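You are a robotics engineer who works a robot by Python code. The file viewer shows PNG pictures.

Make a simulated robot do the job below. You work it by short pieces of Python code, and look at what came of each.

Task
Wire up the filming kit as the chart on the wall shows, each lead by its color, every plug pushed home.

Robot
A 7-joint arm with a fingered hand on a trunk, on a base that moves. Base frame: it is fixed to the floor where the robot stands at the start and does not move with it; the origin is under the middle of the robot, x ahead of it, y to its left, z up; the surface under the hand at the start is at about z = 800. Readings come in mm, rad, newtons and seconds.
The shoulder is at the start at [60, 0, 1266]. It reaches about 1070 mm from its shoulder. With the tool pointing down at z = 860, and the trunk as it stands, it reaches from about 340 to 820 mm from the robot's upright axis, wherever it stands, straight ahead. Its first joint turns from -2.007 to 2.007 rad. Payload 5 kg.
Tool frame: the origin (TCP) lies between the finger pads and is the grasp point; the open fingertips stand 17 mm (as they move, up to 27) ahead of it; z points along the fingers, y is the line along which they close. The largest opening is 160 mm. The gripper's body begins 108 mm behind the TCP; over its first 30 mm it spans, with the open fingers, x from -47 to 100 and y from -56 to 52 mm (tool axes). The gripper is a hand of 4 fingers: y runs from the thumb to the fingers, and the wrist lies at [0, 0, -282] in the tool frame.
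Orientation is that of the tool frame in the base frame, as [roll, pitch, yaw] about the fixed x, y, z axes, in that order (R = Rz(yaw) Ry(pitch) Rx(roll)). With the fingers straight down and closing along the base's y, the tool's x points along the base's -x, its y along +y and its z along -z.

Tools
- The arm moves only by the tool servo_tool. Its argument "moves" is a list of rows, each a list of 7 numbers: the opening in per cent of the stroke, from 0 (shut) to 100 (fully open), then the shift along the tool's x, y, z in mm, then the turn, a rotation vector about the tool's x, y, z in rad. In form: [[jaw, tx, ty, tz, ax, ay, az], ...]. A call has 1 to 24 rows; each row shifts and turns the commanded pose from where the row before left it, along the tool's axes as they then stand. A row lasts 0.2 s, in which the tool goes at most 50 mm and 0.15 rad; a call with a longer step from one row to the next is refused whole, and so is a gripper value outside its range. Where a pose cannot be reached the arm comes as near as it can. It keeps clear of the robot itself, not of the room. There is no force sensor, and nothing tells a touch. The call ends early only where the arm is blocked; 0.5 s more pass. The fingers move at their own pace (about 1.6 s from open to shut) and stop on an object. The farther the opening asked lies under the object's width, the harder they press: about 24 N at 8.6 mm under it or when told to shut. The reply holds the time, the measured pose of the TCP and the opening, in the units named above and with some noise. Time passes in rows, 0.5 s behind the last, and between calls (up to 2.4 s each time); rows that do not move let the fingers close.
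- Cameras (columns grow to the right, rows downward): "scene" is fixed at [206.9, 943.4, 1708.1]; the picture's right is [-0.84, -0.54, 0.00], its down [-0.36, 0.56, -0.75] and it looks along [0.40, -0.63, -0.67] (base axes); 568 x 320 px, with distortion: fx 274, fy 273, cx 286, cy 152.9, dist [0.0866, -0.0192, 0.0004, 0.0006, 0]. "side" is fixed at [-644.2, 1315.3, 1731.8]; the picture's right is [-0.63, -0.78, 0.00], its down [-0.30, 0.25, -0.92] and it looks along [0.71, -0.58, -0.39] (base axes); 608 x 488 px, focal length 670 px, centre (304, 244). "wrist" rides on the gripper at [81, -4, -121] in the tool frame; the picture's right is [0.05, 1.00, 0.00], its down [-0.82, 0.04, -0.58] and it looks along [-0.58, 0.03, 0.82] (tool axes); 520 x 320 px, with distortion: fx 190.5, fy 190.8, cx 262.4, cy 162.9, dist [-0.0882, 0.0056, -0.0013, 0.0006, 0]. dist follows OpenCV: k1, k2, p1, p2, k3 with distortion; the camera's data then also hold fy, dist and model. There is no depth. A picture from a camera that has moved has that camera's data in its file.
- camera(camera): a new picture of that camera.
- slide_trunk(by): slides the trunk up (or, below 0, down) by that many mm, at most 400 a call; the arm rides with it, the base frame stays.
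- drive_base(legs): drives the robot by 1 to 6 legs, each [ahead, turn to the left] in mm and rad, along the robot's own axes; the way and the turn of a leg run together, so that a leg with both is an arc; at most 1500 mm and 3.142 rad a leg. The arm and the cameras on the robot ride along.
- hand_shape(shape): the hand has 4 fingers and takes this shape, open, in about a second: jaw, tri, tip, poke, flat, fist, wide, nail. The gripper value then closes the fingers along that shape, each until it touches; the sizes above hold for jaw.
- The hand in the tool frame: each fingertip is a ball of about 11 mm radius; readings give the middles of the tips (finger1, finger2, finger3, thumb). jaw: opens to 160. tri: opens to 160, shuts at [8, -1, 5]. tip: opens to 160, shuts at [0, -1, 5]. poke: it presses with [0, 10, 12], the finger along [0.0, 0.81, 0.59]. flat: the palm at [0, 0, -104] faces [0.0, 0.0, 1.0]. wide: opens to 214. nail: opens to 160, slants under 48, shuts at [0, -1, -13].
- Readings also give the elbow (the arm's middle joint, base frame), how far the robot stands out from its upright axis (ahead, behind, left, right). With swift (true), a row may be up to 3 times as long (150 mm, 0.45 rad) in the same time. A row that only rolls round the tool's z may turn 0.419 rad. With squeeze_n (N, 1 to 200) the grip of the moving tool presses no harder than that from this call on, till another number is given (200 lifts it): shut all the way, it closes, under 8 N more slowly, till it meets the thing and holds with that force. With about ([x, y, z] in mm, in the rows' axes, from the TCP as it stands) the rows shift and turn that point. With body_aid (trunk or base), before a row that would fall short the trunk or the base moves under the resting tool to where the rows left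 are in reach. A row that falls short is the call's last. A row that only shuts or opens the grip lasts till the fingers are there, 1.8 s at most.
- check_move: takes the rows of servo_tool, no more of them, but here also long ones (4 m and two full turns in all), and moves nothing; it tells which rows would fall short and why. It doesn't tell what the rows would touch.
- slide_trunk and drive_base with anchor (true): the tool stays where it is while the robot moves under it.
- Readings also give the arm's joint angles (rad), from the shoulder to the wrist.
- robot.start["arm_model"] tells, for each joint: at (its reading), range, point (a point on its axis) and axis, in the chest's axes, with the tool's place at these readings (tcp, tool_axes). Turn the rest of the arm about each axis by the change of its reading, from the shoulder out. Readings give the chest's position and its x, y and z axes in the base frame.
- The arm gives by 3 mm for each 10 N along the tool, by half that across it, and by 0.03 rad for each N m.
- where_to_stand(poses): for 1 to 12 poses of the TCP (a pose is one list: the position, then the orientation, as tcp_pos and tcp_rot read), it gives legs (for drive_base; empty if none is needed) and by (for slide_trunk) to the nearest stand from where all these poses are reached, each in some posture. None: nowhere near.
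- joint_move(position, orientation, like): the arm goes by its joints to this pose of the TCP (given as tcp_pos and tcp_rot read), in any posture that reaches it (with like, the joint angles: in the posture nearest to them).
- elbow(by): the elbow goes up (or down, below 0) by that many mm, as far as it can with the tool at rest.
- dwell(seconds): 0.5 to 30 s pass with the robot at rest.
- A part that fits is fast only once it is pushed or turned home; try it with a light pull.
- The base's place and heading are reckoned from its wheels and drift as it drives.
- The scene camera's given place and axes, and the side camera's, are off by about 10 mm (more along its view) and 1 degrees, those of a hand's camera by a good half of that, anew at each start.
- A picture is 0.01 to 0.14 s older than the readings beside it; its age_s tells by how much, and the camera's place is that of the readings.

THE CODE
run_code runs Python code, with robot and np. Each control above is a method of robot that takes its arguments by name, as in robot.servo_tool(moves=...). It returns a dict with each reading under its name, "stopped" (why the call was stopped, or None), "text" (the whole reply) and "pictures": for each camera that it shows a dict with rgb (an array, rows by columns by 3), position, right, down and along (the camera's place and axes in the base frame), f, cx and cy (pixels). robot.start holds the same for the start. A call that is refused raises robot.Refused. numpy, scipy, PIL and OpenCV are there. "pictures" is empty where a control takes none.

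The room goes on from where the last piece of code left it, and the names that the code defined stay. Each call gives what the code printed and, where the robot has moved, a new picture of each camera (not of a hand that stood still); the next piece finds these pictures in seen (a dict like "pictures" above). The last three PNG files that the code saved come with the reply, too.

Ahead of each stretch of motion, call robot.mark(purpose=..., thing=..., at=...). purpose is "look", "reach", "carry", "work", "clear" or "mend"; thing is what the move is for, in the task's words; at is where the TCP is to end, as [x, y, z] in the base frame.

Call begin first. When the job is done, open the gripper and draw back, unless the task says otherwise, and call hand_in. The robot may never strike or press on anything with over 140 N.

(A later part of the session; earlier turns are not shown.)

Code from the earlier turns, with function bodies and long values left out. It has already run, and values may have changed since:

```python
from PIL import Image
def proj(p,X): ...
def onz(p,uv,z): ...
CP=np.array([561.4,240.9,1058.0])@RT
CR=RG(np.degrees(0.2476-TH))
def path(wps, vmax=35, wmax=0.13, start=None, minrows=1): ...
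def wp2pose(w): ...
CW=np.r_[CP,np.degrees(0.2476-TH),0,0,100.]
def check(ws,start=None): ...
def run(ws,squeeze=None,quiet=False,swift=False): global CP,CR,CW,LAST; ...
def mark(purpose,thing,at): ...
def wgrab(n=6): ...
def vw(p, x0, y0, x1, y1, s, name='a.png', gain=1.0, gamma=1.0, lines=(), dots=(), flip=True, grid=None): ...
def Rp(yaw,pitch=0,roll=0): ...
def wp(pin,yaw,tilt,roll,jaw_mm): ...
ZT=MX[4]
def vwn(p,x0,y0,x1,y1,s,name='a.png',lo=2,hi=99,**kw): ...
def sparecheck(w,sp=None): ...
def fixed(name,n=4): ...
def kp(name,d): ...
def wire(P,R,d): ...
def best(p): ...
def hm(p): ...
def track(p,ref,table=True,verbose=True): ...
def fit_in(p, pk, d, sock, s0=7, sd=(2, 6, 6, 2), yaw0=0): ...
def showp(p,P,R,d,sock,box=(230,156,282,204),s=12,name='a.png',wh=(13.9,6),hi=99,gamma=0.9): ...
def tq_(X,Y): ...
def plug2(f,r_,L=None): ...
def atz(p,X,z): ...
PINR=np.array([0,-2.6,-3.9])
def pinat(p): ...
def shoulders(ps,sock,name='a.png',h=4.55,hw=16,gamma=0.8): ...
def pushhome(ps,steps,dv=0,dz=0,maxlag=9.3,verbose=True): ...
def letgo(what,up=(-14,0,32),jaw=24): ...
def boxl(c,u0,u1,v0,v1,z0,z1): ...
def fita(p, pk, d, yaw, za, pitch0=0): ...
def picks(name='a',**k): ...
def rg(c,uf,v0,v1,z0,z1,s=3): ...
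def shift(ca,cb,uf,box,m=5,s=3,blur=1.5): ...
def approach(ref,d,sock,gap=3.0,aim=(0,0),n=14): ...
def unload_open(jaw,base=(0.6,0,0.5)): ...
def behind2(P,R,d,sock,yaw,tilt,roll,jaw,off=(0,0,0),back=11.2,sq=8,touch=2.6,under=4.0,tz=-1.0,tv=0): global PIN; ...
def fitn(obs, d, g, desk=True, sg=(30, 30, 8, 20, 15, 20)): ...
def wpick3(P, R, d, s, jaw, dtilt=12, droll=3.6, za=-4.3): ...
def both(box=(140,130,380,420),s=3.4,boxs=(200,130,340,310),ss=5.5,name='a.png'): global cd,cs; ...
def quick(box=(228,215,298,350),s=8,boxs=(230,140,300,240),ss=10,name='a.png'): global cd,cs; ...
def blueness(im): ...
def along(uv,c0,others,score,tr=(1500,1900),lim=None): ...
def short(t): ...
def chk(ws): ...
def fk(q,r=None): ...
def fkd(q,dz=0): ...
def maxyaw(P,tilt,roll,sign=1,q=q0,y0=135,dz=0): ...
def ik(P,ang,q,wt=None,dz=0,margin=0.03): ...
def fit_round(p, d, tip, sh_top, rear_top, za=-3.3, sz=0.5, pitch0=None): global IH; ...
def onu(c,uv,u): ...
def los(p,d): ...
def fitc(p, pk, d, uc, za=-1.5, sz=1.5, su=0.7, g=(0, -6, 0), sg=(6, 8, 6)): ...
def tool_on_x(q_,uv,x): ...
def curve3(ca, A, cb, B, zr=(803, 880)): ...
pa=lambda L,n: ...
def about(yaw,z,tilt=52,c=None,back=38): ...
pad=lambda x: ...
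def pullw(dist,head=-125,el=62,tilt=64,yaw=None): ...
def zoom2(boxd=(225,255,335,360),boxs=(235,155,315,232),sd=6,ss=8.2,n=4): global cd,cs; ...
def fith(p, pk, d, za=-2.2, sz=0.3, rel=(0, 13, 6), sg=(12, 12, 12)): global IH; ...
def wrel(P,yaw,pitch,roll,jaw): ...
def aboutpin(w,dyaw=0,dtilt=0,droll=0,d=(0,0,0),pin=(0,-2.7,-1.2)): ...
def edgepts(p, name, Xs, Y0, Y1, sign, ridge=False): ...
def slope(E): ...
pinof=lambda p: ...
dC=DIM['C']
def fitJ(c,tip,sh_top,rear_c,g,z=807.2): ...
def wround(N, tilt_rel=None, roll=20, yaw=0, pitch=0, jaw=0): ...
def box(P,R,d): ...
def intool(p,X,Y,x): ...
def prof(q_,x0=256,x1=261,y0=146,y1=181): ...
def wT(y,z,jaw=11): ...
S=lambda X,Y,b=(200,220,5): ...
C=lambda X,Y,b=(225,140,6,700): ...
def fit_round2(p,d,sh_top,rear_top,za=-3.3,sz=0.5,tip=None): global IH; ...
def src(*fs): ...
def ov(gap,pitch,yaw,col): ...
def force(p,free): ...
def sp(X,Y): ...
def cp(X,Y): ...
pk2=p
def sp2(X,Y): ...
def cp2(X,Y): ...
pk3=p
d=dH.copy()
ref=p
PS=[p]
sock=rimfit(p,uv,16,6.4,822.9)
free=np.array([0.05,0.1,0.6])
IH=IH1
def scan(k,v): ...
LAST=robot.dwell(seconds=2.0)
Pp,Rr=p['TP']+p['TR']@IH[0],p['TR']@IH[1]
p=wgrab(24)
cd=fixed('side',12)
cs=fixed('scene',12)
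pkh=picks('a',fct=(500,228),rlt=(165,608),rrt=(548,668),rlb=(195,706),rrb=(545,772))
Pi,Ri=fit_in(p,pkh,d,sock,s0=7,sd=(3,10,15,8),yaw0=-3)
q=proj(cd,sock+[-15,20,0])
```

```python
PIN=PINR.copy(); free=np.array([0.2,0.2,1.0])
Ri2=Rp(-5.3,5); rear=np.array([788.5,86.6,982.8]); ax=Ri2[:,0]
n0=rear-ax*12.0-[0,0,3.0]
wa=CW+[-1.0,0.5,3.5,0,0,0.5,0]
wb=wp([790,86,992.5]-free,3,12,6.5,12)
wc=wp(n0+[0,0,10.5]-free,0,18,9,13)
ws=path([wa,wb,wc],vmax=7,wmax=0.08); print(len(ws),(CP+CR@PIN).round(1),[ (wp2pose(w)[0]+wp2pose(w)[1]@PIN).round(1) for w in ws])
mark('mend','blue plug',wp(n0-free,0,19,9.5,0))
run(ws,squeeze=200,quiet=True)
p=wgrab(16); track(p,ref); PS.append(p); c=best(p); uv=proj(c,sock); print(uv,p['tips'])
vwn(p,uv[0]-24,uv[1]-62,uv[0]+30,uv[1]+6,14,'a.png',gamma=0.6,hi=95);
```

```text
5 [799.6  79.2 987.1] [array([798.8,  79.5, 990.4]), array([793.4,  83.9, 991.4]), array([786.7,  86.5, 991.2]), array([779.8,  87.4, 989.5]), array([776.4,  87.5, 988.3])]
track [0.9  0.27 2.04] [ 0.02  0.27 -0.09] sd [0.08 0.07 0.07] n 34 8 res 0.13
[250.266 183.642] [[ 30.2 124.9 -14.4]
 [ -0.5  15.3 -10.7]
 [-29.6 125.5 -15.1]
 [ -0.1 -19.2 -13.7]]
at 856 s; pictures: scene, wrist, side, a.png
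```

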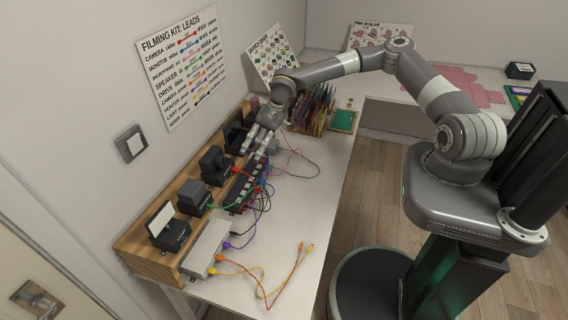

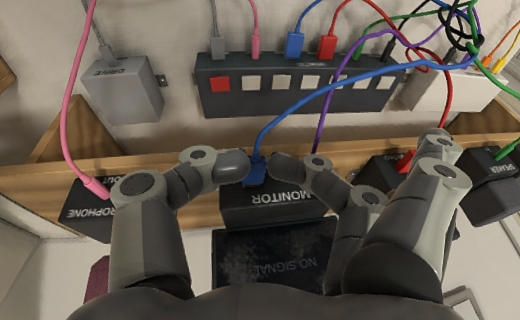

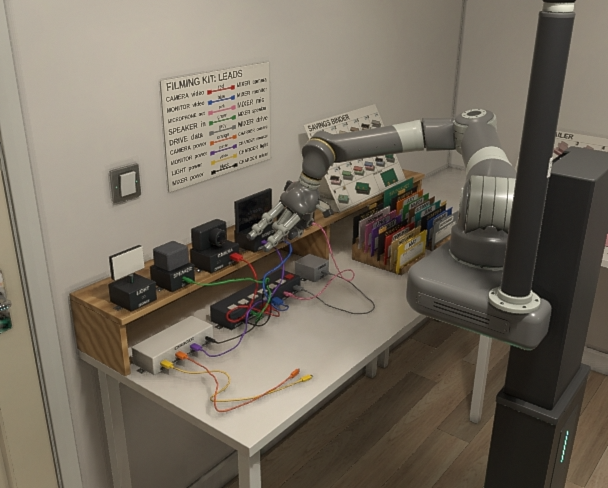

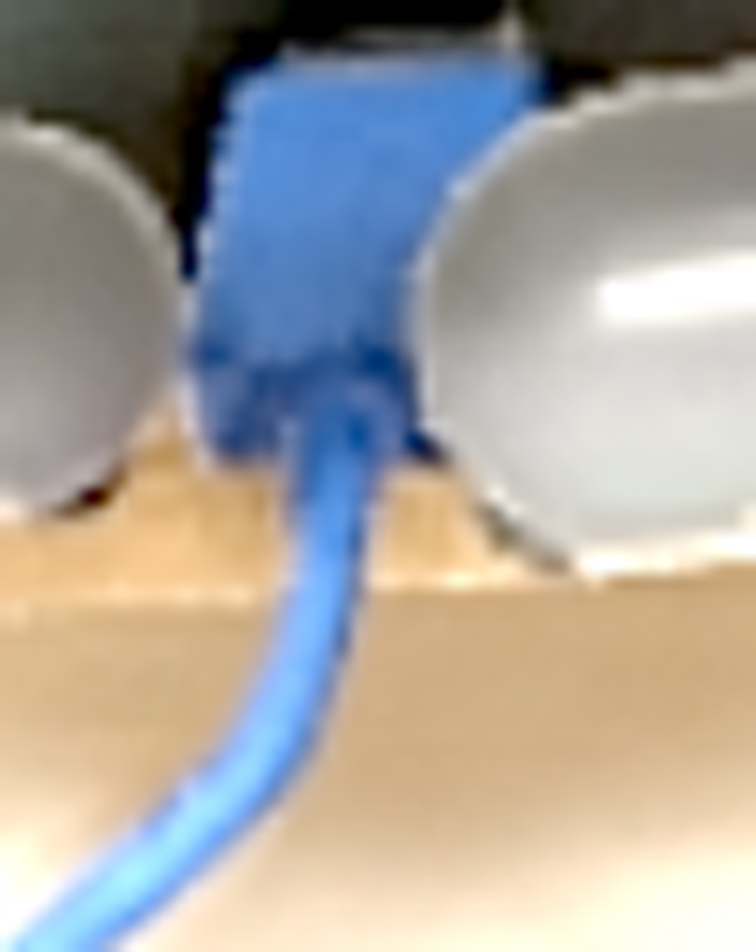

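```python
pki=picks('a',flt=(232,70),frt=(540,58),rlt=(185,368),rlb=(207,470))
Pi,Ri=fit_in(p,pki,d,sock,s0=6,sd=(3,10,15,3),yaw0=-3)
showp(p,Pi,Ri,d,sock,box=(uv[0]-24,uv[1]-62,uv[0]+30,uv[1]+6),s=11,wh=(16,6.4),hi=92,gamma=0.6)
print(pinat(p))
```

```text
gap 5.7 yaw -4.9 pitch 8.0 roll -0.2 [0.52 0.21 0.8 ] cost 4.6 rear [788.9  87.1 981.1]
[777.31  87.77 990.3 ]
at 856 s; pictures: a.png
```

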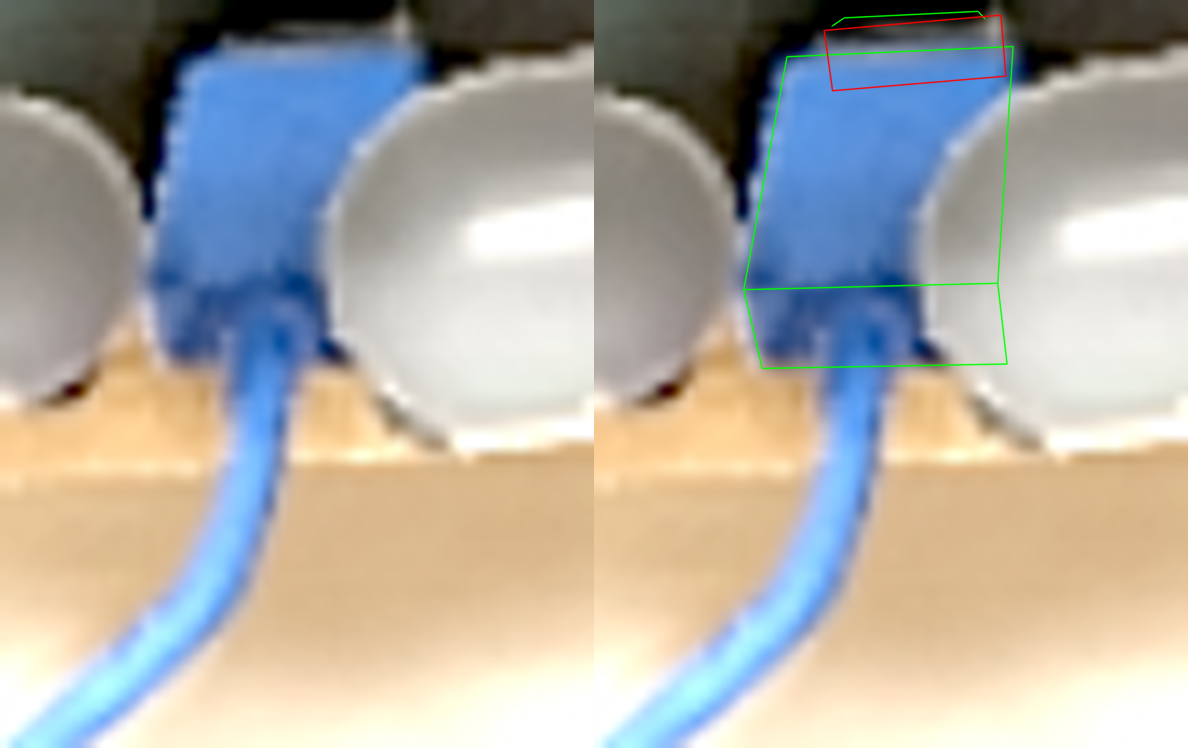

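```python
free=np.array([0.7,0.25,1.6])
rear=Pi-Ri[:,0]*d[0]; n0=rear-Ri[:,0]*11.5-[0,0,2.8]
wb=wp(n0-free,0,19,9.5,12); wc=wb.copy(); wc[6]=0
mark('work','blue plug',wp([784,83.6,984],0,19,9.5,0))
run(path([wb],vmax=6)+[wc],squeeze=8,quiet=True)
p=wgrab(12); track(p,ref); PS.append(p); c=best(p); uv=proj(c,sock); print(pinat(p),p['tips'])
vwn(p,uv[0]-24,uv[1]-62,uv[0]+30,uv[1]+8,12,'a.png',gamma=0.6,hi=95);
```

```text
track [ 0.32 -0.21  2.33] [-0.1   0.38  0.11] sd [0.08 0.07 0.07] n 36 1 res 0.09
[777.23  87.56 977.49] [[ 30.2 124.9 -14.4]
 [  0.1   8.3  -9.7]
 [-29.6 125.5 -15.1]
 [  0.8 -11.7 -13. ]]
at 858 s; pictures: scene, wrist, side, a.png
```

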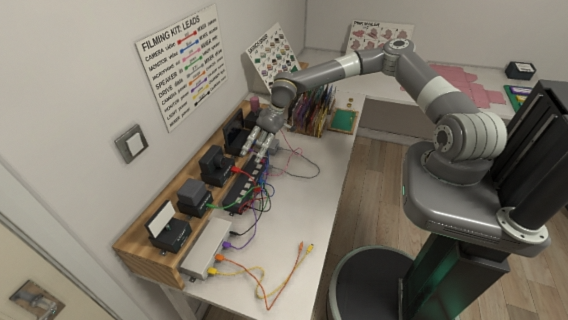

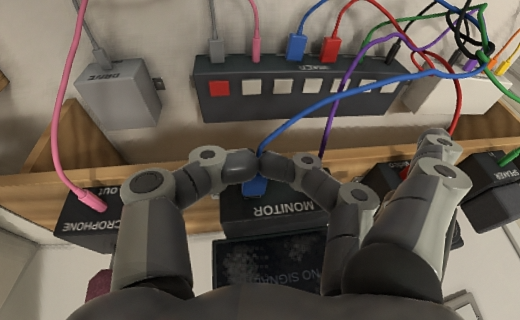

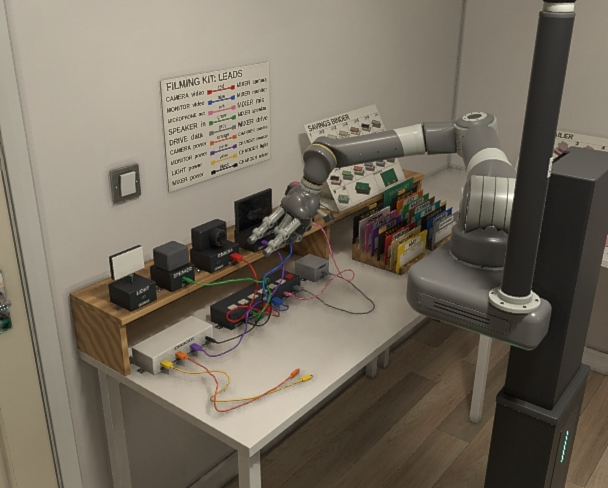

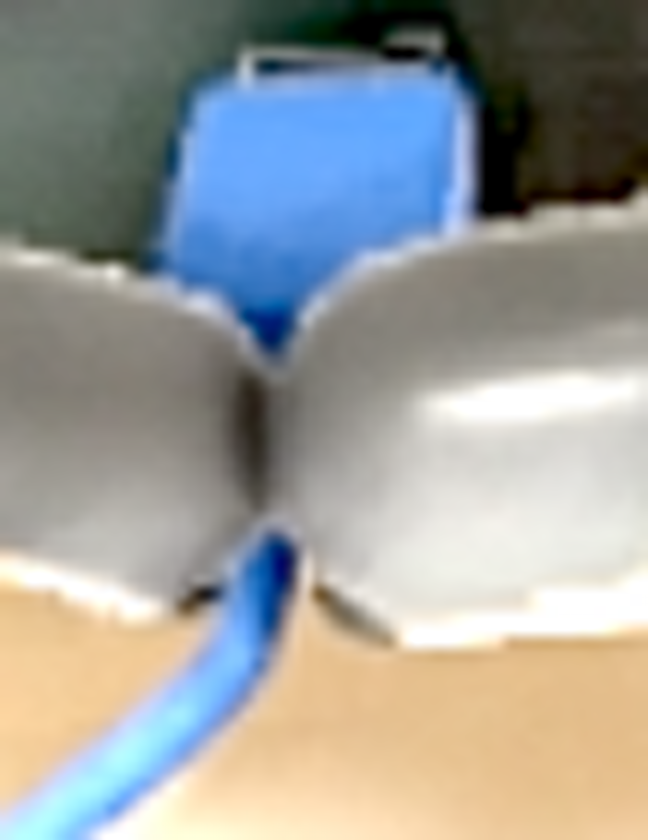

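```python
free=np.array([0.4,0.0,1.7])
now=pinat(p); tgt=np.array([779.6,sock[1]+0.2,sock[2]-2.0])
ws=[wp(now+(tgt-now)*np.array([a,b,b])-free,0,19,9.5,0) for a,b in ((0.6,0.25),(0.85,0.65),(1,1))]
run(ws,quiet=True)
p=wgrab(12); track(p,ref); PS.append(p); c=best(p); uv=proj(c,sock); print(pinat(p),force(p,free),p['tips'])
vwn(p,uv[0]-24,uv[1]-62,uv[0]+30,uv[1]+8,12,'a.png',gamma=0.6,hi=95); ps=[PS[-2],p]; shoulders(ps,sock,name='b.png')
```

```text
track [-1.84 -0.32  1.22] [0.04 0.34 0.01] sd [0.08 0.08 0.08] n 32 5 res 0.11
[777.38  83.49 983.27] [-15.  -2.  -4.] [[ 31.   98.6   3.2]
 [  0.2   8.2 -11.7]
 [-29.9 104.8  -0.5]
 [  0.8 -11.7 -13. ]]
at 859 s; pictures: scene, wrist, side, a.png, b.png
```

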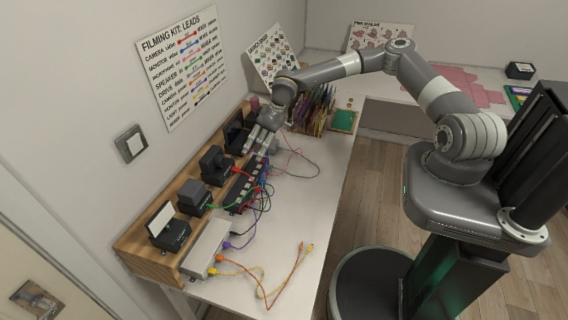

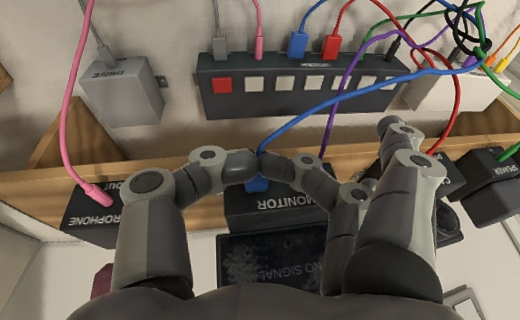

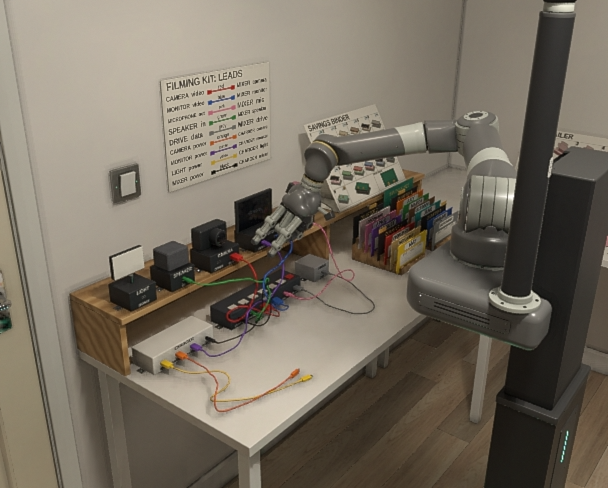

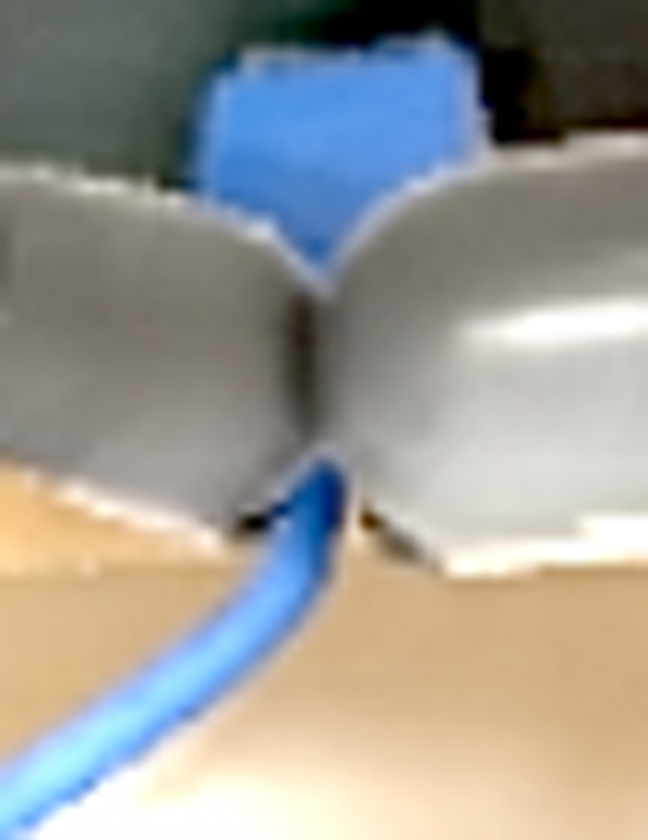

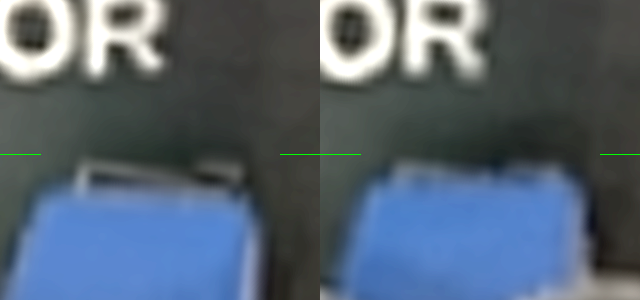

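```python
pushhome(ps,[3,3,2.5],dv=-0.2,maxlag=7.2)
for q_ in ps[1:]: print(force(q_,free))
p=ps[-1]; c=best(p); uv=proj(c,sock)
vwn(p,uv[0]-24,uv[1]-52,uv[0]+30,uv[1]+10,12,'a.png',gamma=0.6,hi=95); shoulders(ps[1:],sock,name='b.png')
```

```text
pin [778.5   83.78 983.59] lag [-3.7  0.2  1.6] raw [-3.9  0.2  3.2] rot [0.06 0.25 0.01]
pin [782.28  83.82 983.02] lag [-2.9  0.2  1. ] raw [-3.4 -1.2  0.7] rot [0.05 0.37 0.06]
pin [783.41  83.55 983.25] lag [-4.3 -0.1  1.2] raw [-4.8 -1.1  1.3] rot [0.07 0.29 0.01]
[-15.  -2.  -4.]
[-26.   2.  -5.]
[-22.   2.  -6.]
[-30.   0.  -7.]
at 861 s; pictures: scene, wrist, side, a.png, b.png
```

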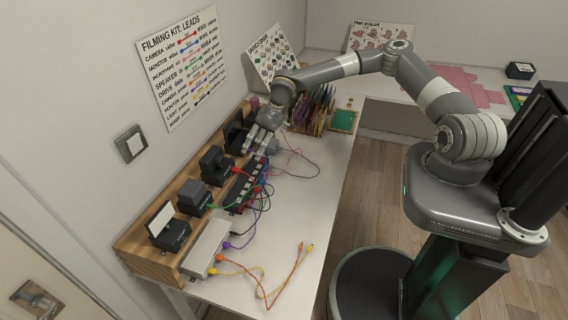

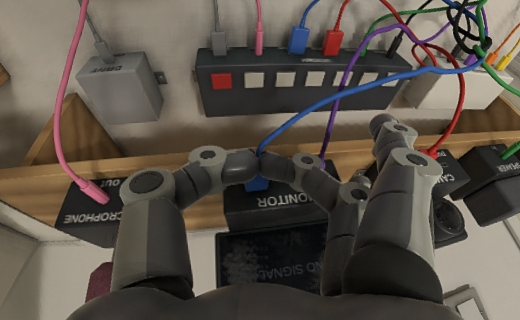

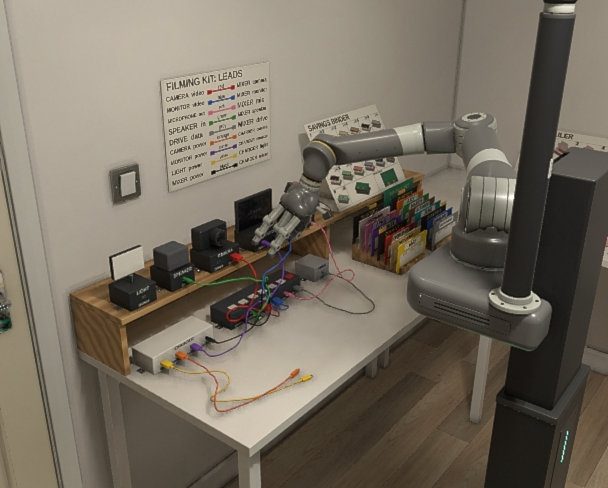

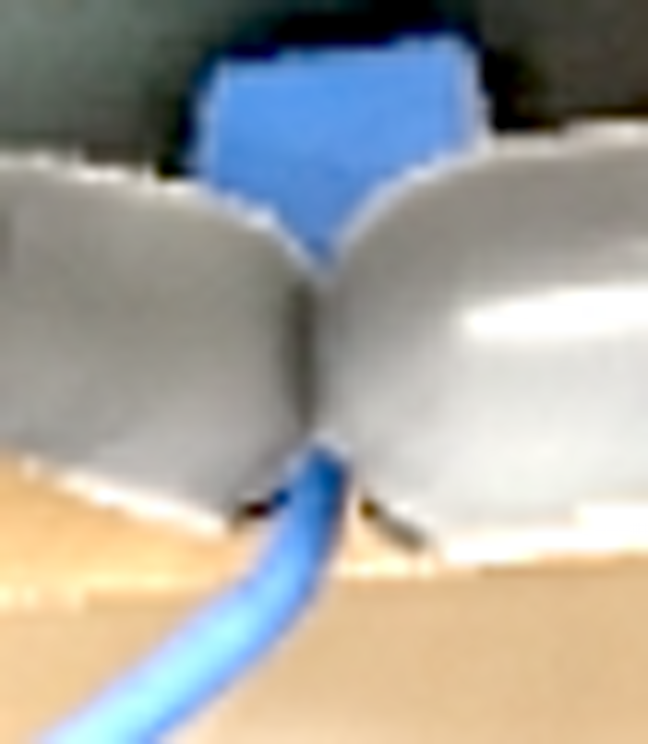

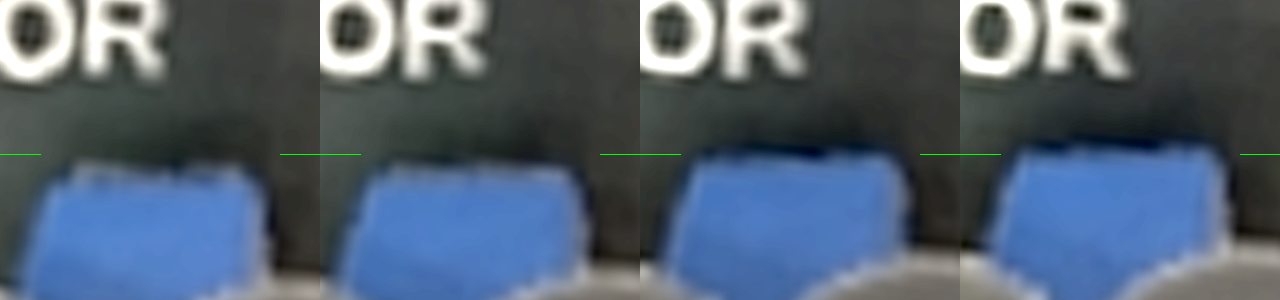

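```python
pushhome(ps,[2.2,1.6],maxlag=8.5)
for q_ in ps[-2:]: print(force(q_,free))
shoulders(ps[-3:],sock,name='b.png')
cd=fixed('side',6); cs=fixed('scene',6)
vw(cd,190,345,335,425,8,'a.png',flip=False,gamma=0.8);
```

```text
pin [783.7   83.44 983.29] lag [-6.2 -0.2  1.3] raw [-6.7 -1.3  1.5] rot [ 0.1   0.2  -0.05]
pin [784.22  83.5  982.98] lag [-7.3 -0.1  0.9] raw [-7.4 -1.1  1.5] rot [ 0.11  0.23 -0.12]
[-42.  -0.  -8.]
[-49.   0. -11.]
at 862 s; pictures: scene, wrist, side, b.png, a.png
```

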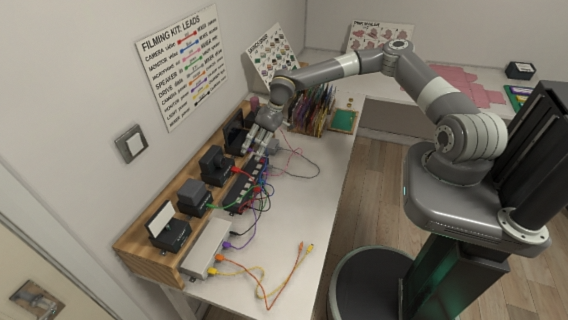

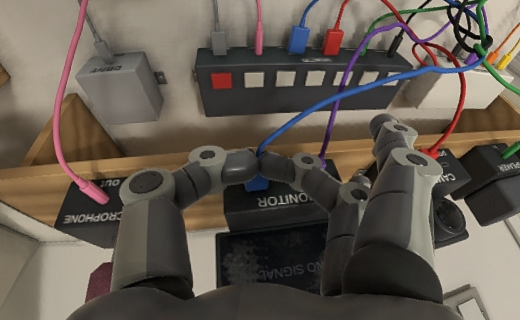

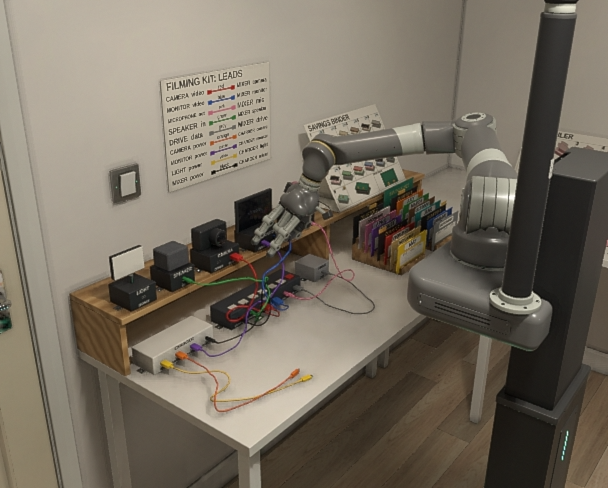

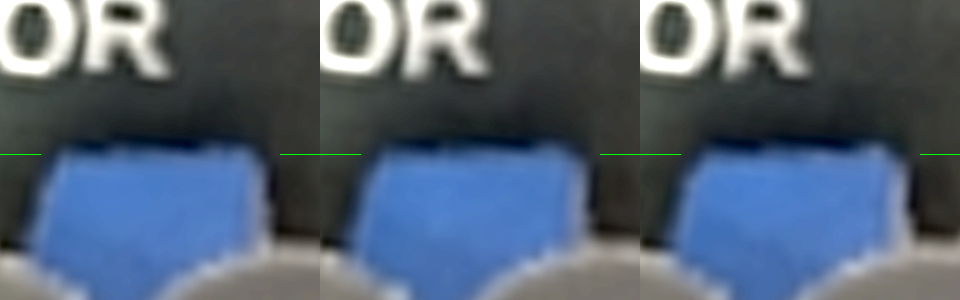

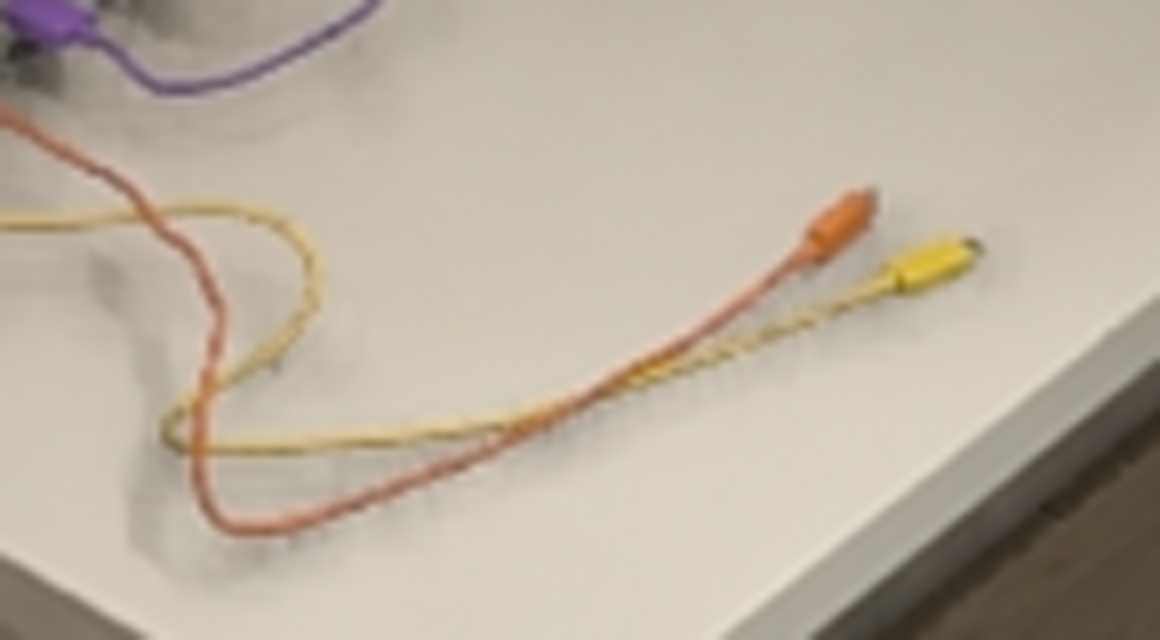

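```python
def spx(X,Y): return np.array([190+(X+0.5)/8-0.5,345+(Y+0.5)/8-0.5])
oN=np.array(onz(cd,spx(872,198),ZT+5)).ravel(); oR=np.array(onz(cd,spx(812,250),ZT+5)).ravel(); print(oN,oR)
wup=letgo('blue plug',up=(-14,-2,32),jaw=22)
p=wgrab(10); track(p,ref); c=best(p); uv=proj(c,sock); pblue=p
vwn(p,uv[0]-24,uv[1]-52,uv[0]+30,uv[1]+10,10,'b.png',gamma=0.6,hi=95,lines=[(proj(c,l),(0,255,0)) for l in wire(sock,np.eye(3),d)])
wv=np.array([514,398,850,-85,16,6,16/1.6])
ws=path([wup,[680,170,1030,-12,16,9,20/1.6],[560,310,975,-58,15,8,18/1.6],[520,385,895,-82,16,6,16/1.6],wv],vmax=42,wmax=0.14)
print(short(check(ws)),len(ws))
mark('reach','orange plug',[515,385,803]); run(ws,quiet=True)
p=wgrab(14); po1=p
vw(p,215,90,315,190,9,'a.png',gamma=0.8);
```

```text
[515.658 362.792 807.42 ] [512.826 395.172 807.42 ]
track [ 0.27 -0.05  2.38] [0.03 0.26 0.06] sd [0.08 0.07 0.07] n 30 5 res 0.13
ok 16
at 867 s; pictures: scene, wrist, side, b.png, a.png
```

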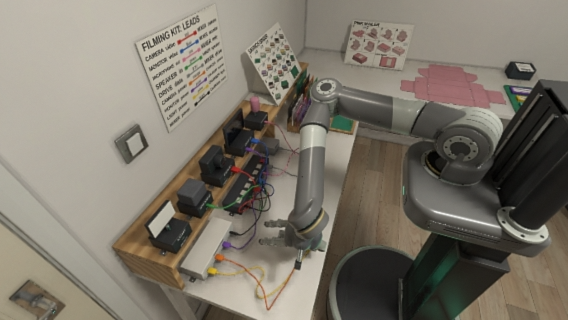

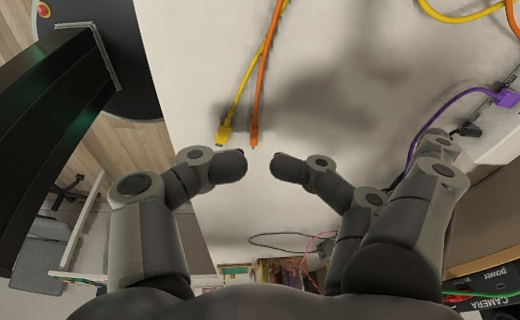

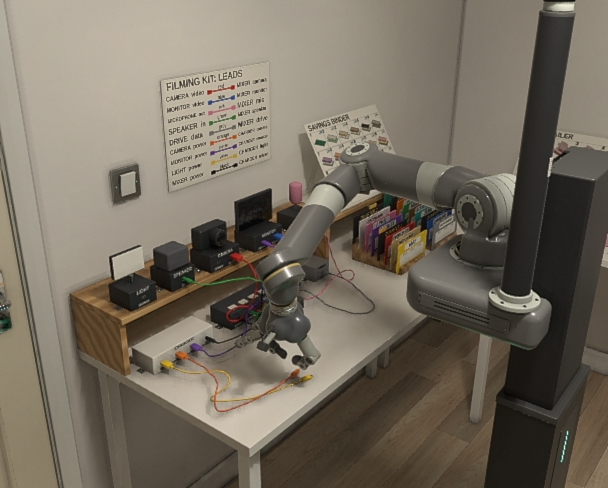

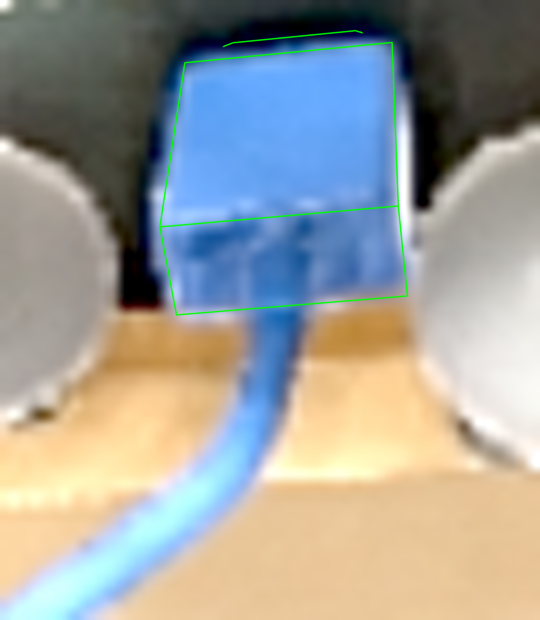

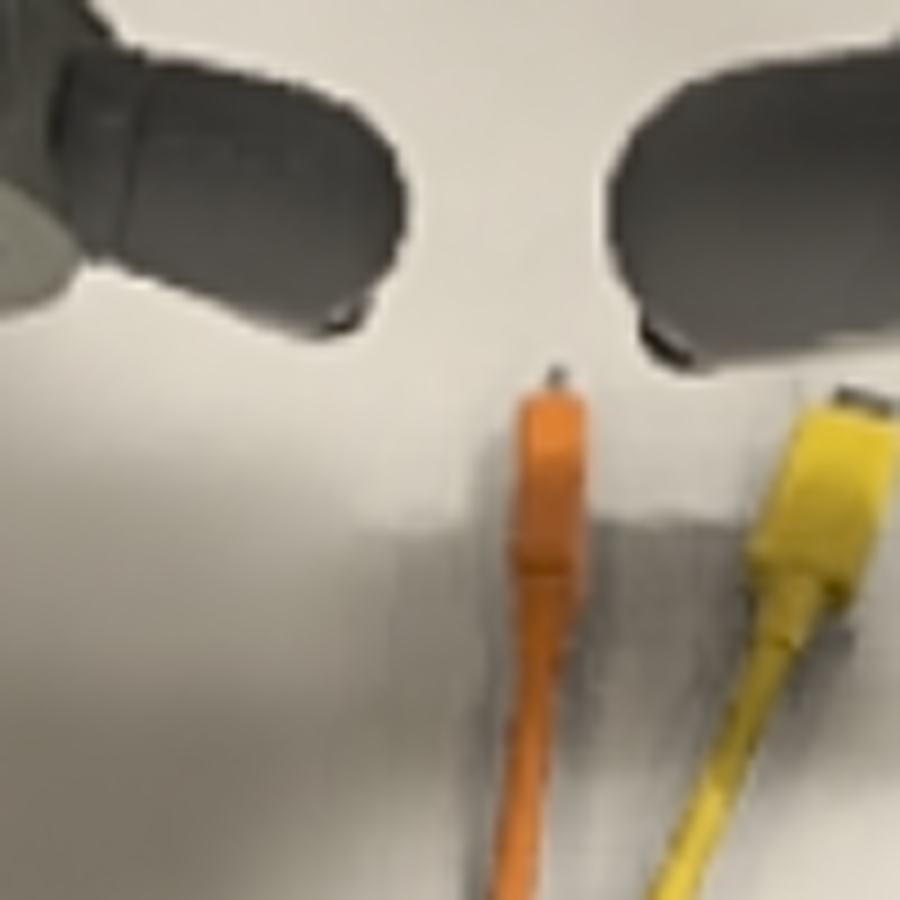

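```python
c=best(p); print(dC)
X=np.array([514.5,378,808]); out=[]
for q_ in (pk2,pk3,po1):
    u_=proj(best(q_),X); out.append(vw(q_,u_[0]-16,u_[1]-24,u_[0]+16,u_[1]+24,14,None,gamma=0.7)); print(u_,best(q_)['position'].round())
h=min(o.shape[0] for o in out); Image.fromarray(np.hstack([o[:h] for o in out])).save('b.png')
vw(p,240,112,270,156,22,'a.png',gamma=0.7);
```

```text
[24.8  12.1   6.    7.1   8.2   2.5   0.9   0.45]
[352.433  60.193] [ 612.  204. 1016.]
[327.088 152.307] [519. 146. 990.]
[254.57  136.721] [491. 514. 951.]
at 867 s; pictures: b.png, a.png
```

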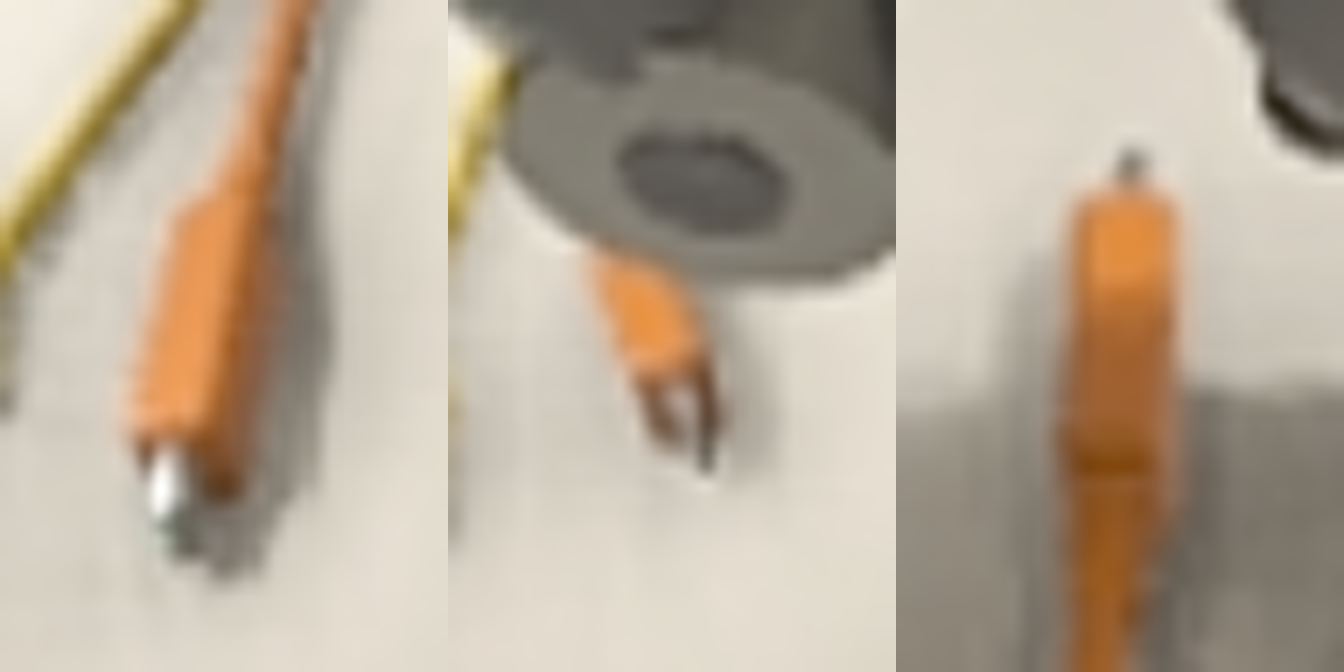

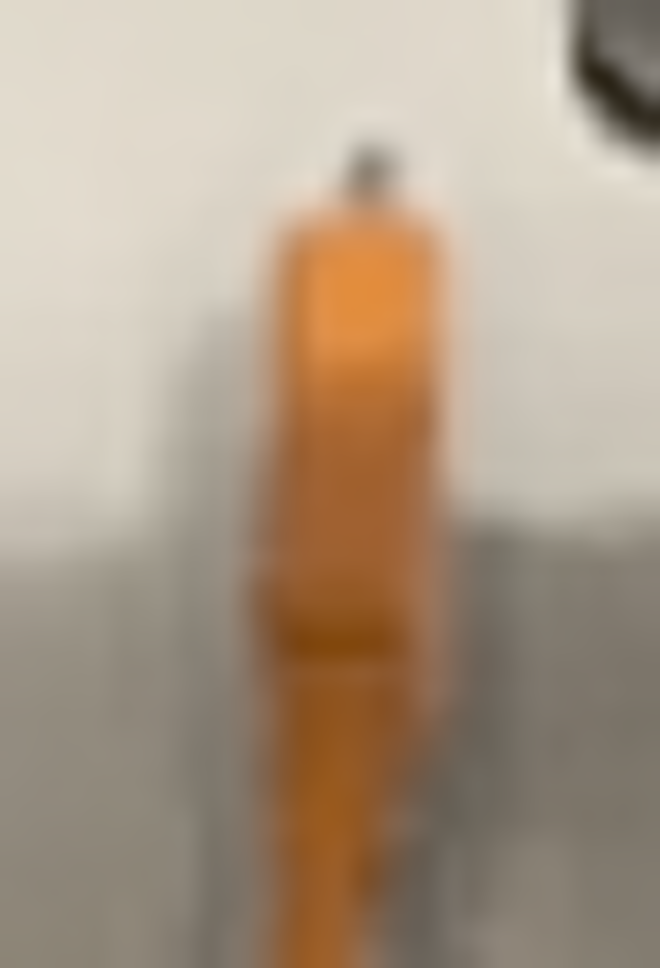

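```python
pko=picks('a',flb=(283,213),flt=(445,215),rlb=(255,590),rlt=(422,600))
Po,Ro=fitn([(c,pko,0.3)],dC,np.array([515,370,808.5,-85,0,90.]),sg=(30,30,3,20,4,5))
vw(p,240,112,270,156,22,'a.png',gamma=0.7,lines=[(proj(c,Po+np.array([kp(k,dC) for k in ks])@Ro.T),(0,255,0)) for ks in (['flb','flt','rlt','rlb','flb'],['rlb','rrb','rrt','rlt'])]);
print(p['TP']-p['CP'])
```

```text
shoulder [513.4 371.8 808.7] ang [-86.4  -2.8  92.6] rear [511.8 396.6 809.9] cost 11.7
[-0.126  0.184  1.7  ]
at 867 s; pictures: a.png
```

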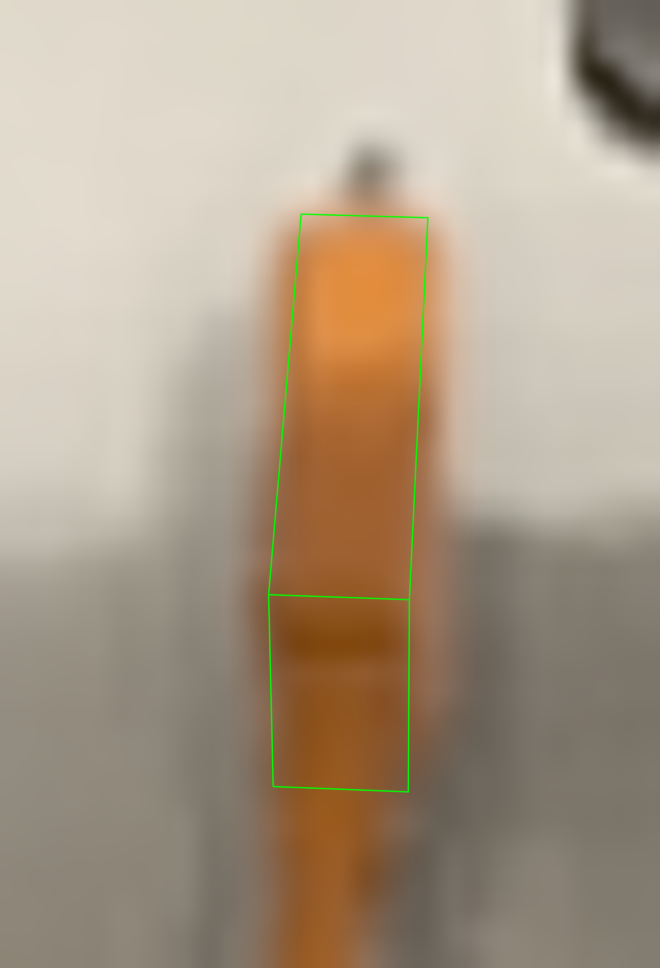

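```python
ax=Rp(-86.4)[:,0]; lf=Rp(-86.4)[:,1]; g=np.r_[(Po-ax*(dC[0]-8))[:2],0]
PIN=np.array([0,-12.5,0.]); lag=np.array([0,0.1,1.3])
def wt(lat,h,yaw=-86.4): return wp(g+lf*lat+[0,0,801.5+h]-lag,yaw,12,2,13)
w0=wt(-7.5,4.8); print(w0.round(1),sparecheck(w0))
run(path([w0+[0,2,14,0,1,1,0],w0],vmax=16),quiet=True)
mark('work','orange plug',wt(22,4.6))
run([wt(-4,4.8),wt(0,4.8),wt(4,4.7),wt(10,4.6),wt(17,4.6,-84),wt(22,4.6,-82)],quiet=True)
p=wgrab(12); po2=p; print(p['tcp']-p['CP'],p['tips'])
vw(p,228,125,292,195,13,'a.png',gamma=0.7);
```

```text
[517.3 388.8 805.4 -86.4  12.    2.    8.1] [array([642.4, 370.1, 830.4]), array([639.6, 429.2, 818.2])]
[ 1.146 -0.933  3.264] [[ 30.9 123.8 -12.9]
 [ -0.2  17.3 -10.4]
 [-30.5 122.  -12.2]
 [  0.8 -19.9 -13.6]]
at 870 s; pictures: scene, wrist, side, a.png
```

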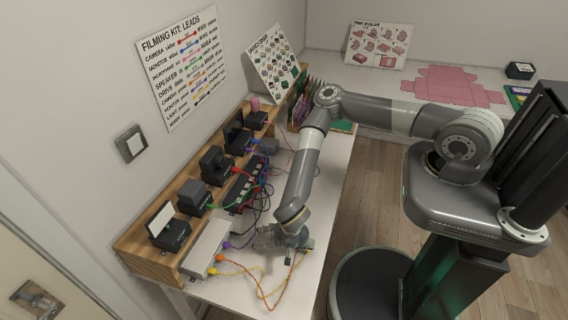

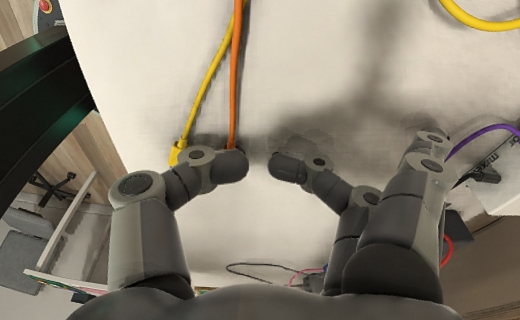

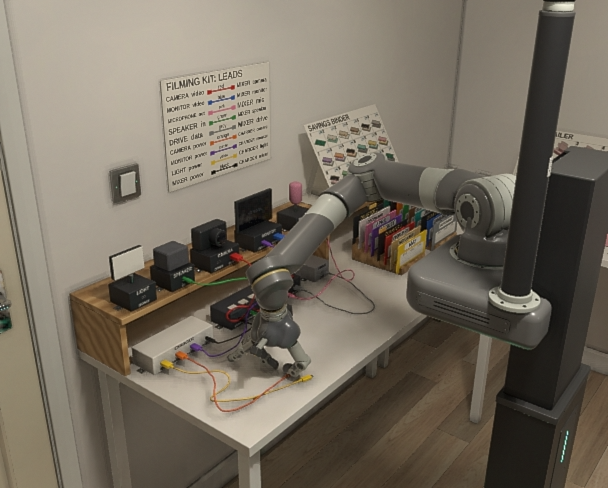

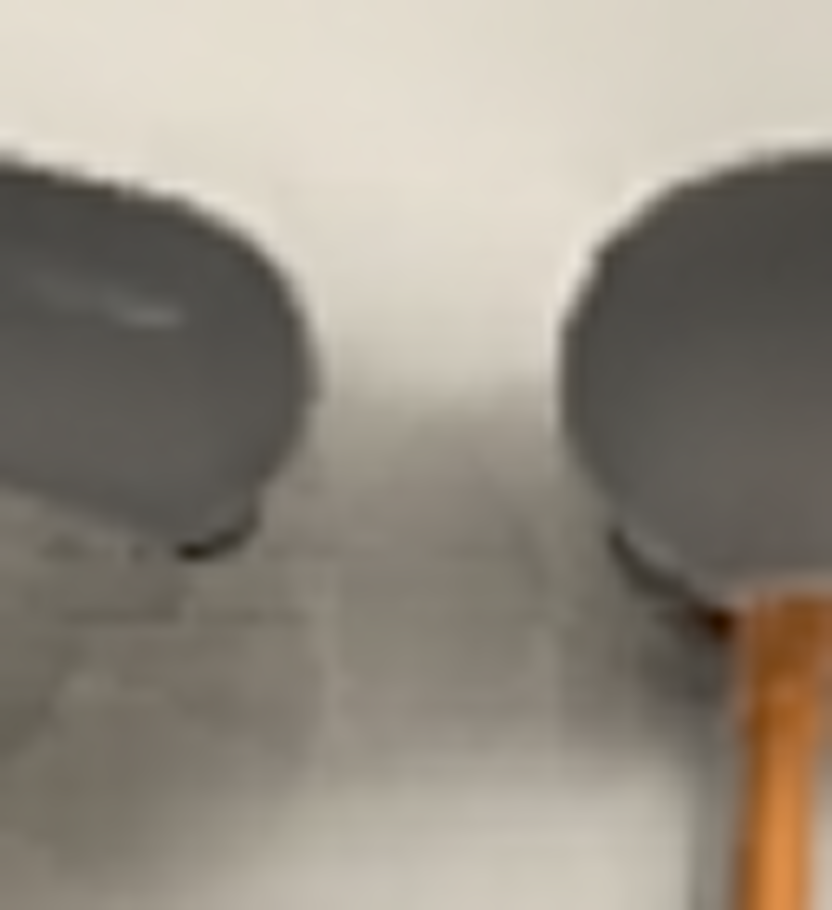

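```python
PIN=np.array([0,-2,0.])
w1=wp(g+lf*11+[0,0,816]-lag,-86,14,4,14)
mark('reach','orange plug',wp(g+lf*11+[0,0,802.6],-86,14,4,14))
run(path([CW+[-2,0,7,0,0.5,0.5,0],w1],vmax=12),quiet=True)
p=wgrab(14); po3=p; print(p['tcp']-p['CP'],p['tips'])
vw(p,200,110,290,190,11,'a.png',gamma=0.7);
```

```text
[ 0.319 -0.843  2.76 ] [[ 30.9 123.8 -12.9]
 [ -0.2  17.3 -10.4]
 [-30.5 122.  -12.2]
 [  0.8 -19.9 -13.6]]
at 871 s; pictures: scene, wrist, side, a.png
```

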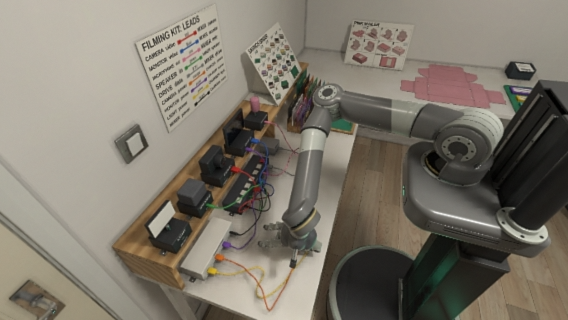

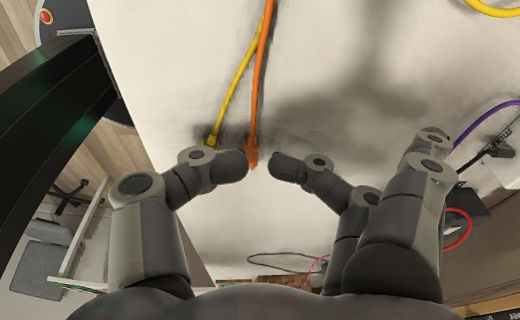

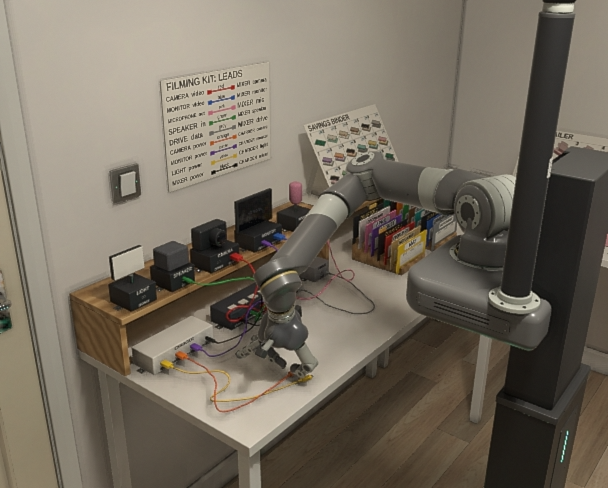

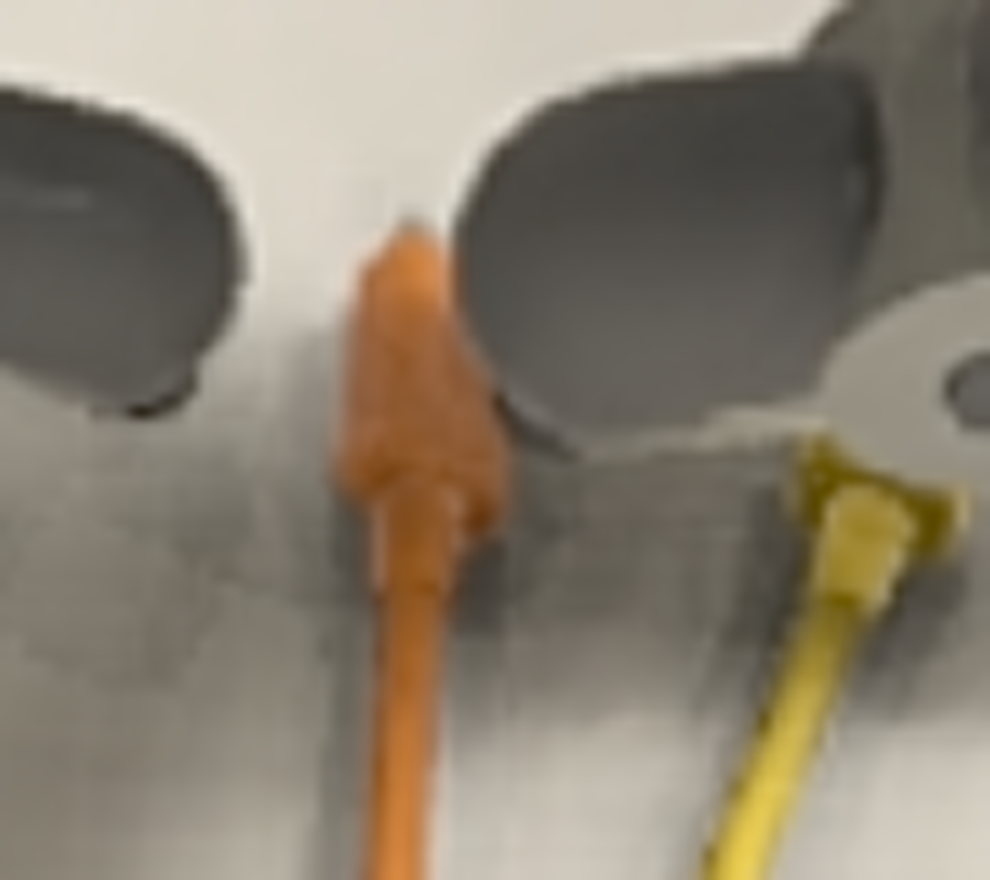

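```python
p=wgrab(14); po4=p; c=best(p)
a=vw(po3,236,128,270,176,16,None,gamma=0.7); b=vw(p,236,128,270,176,16,'a.png',gamma=0.7)
Image.fromarray(np.hstack([b,a])).save('a.png'); print(np.abs(p['img']-po3['img'])[135:170,240:262].mean())
```

```text
1.2791588
at 871 s; pictures: a.png
```

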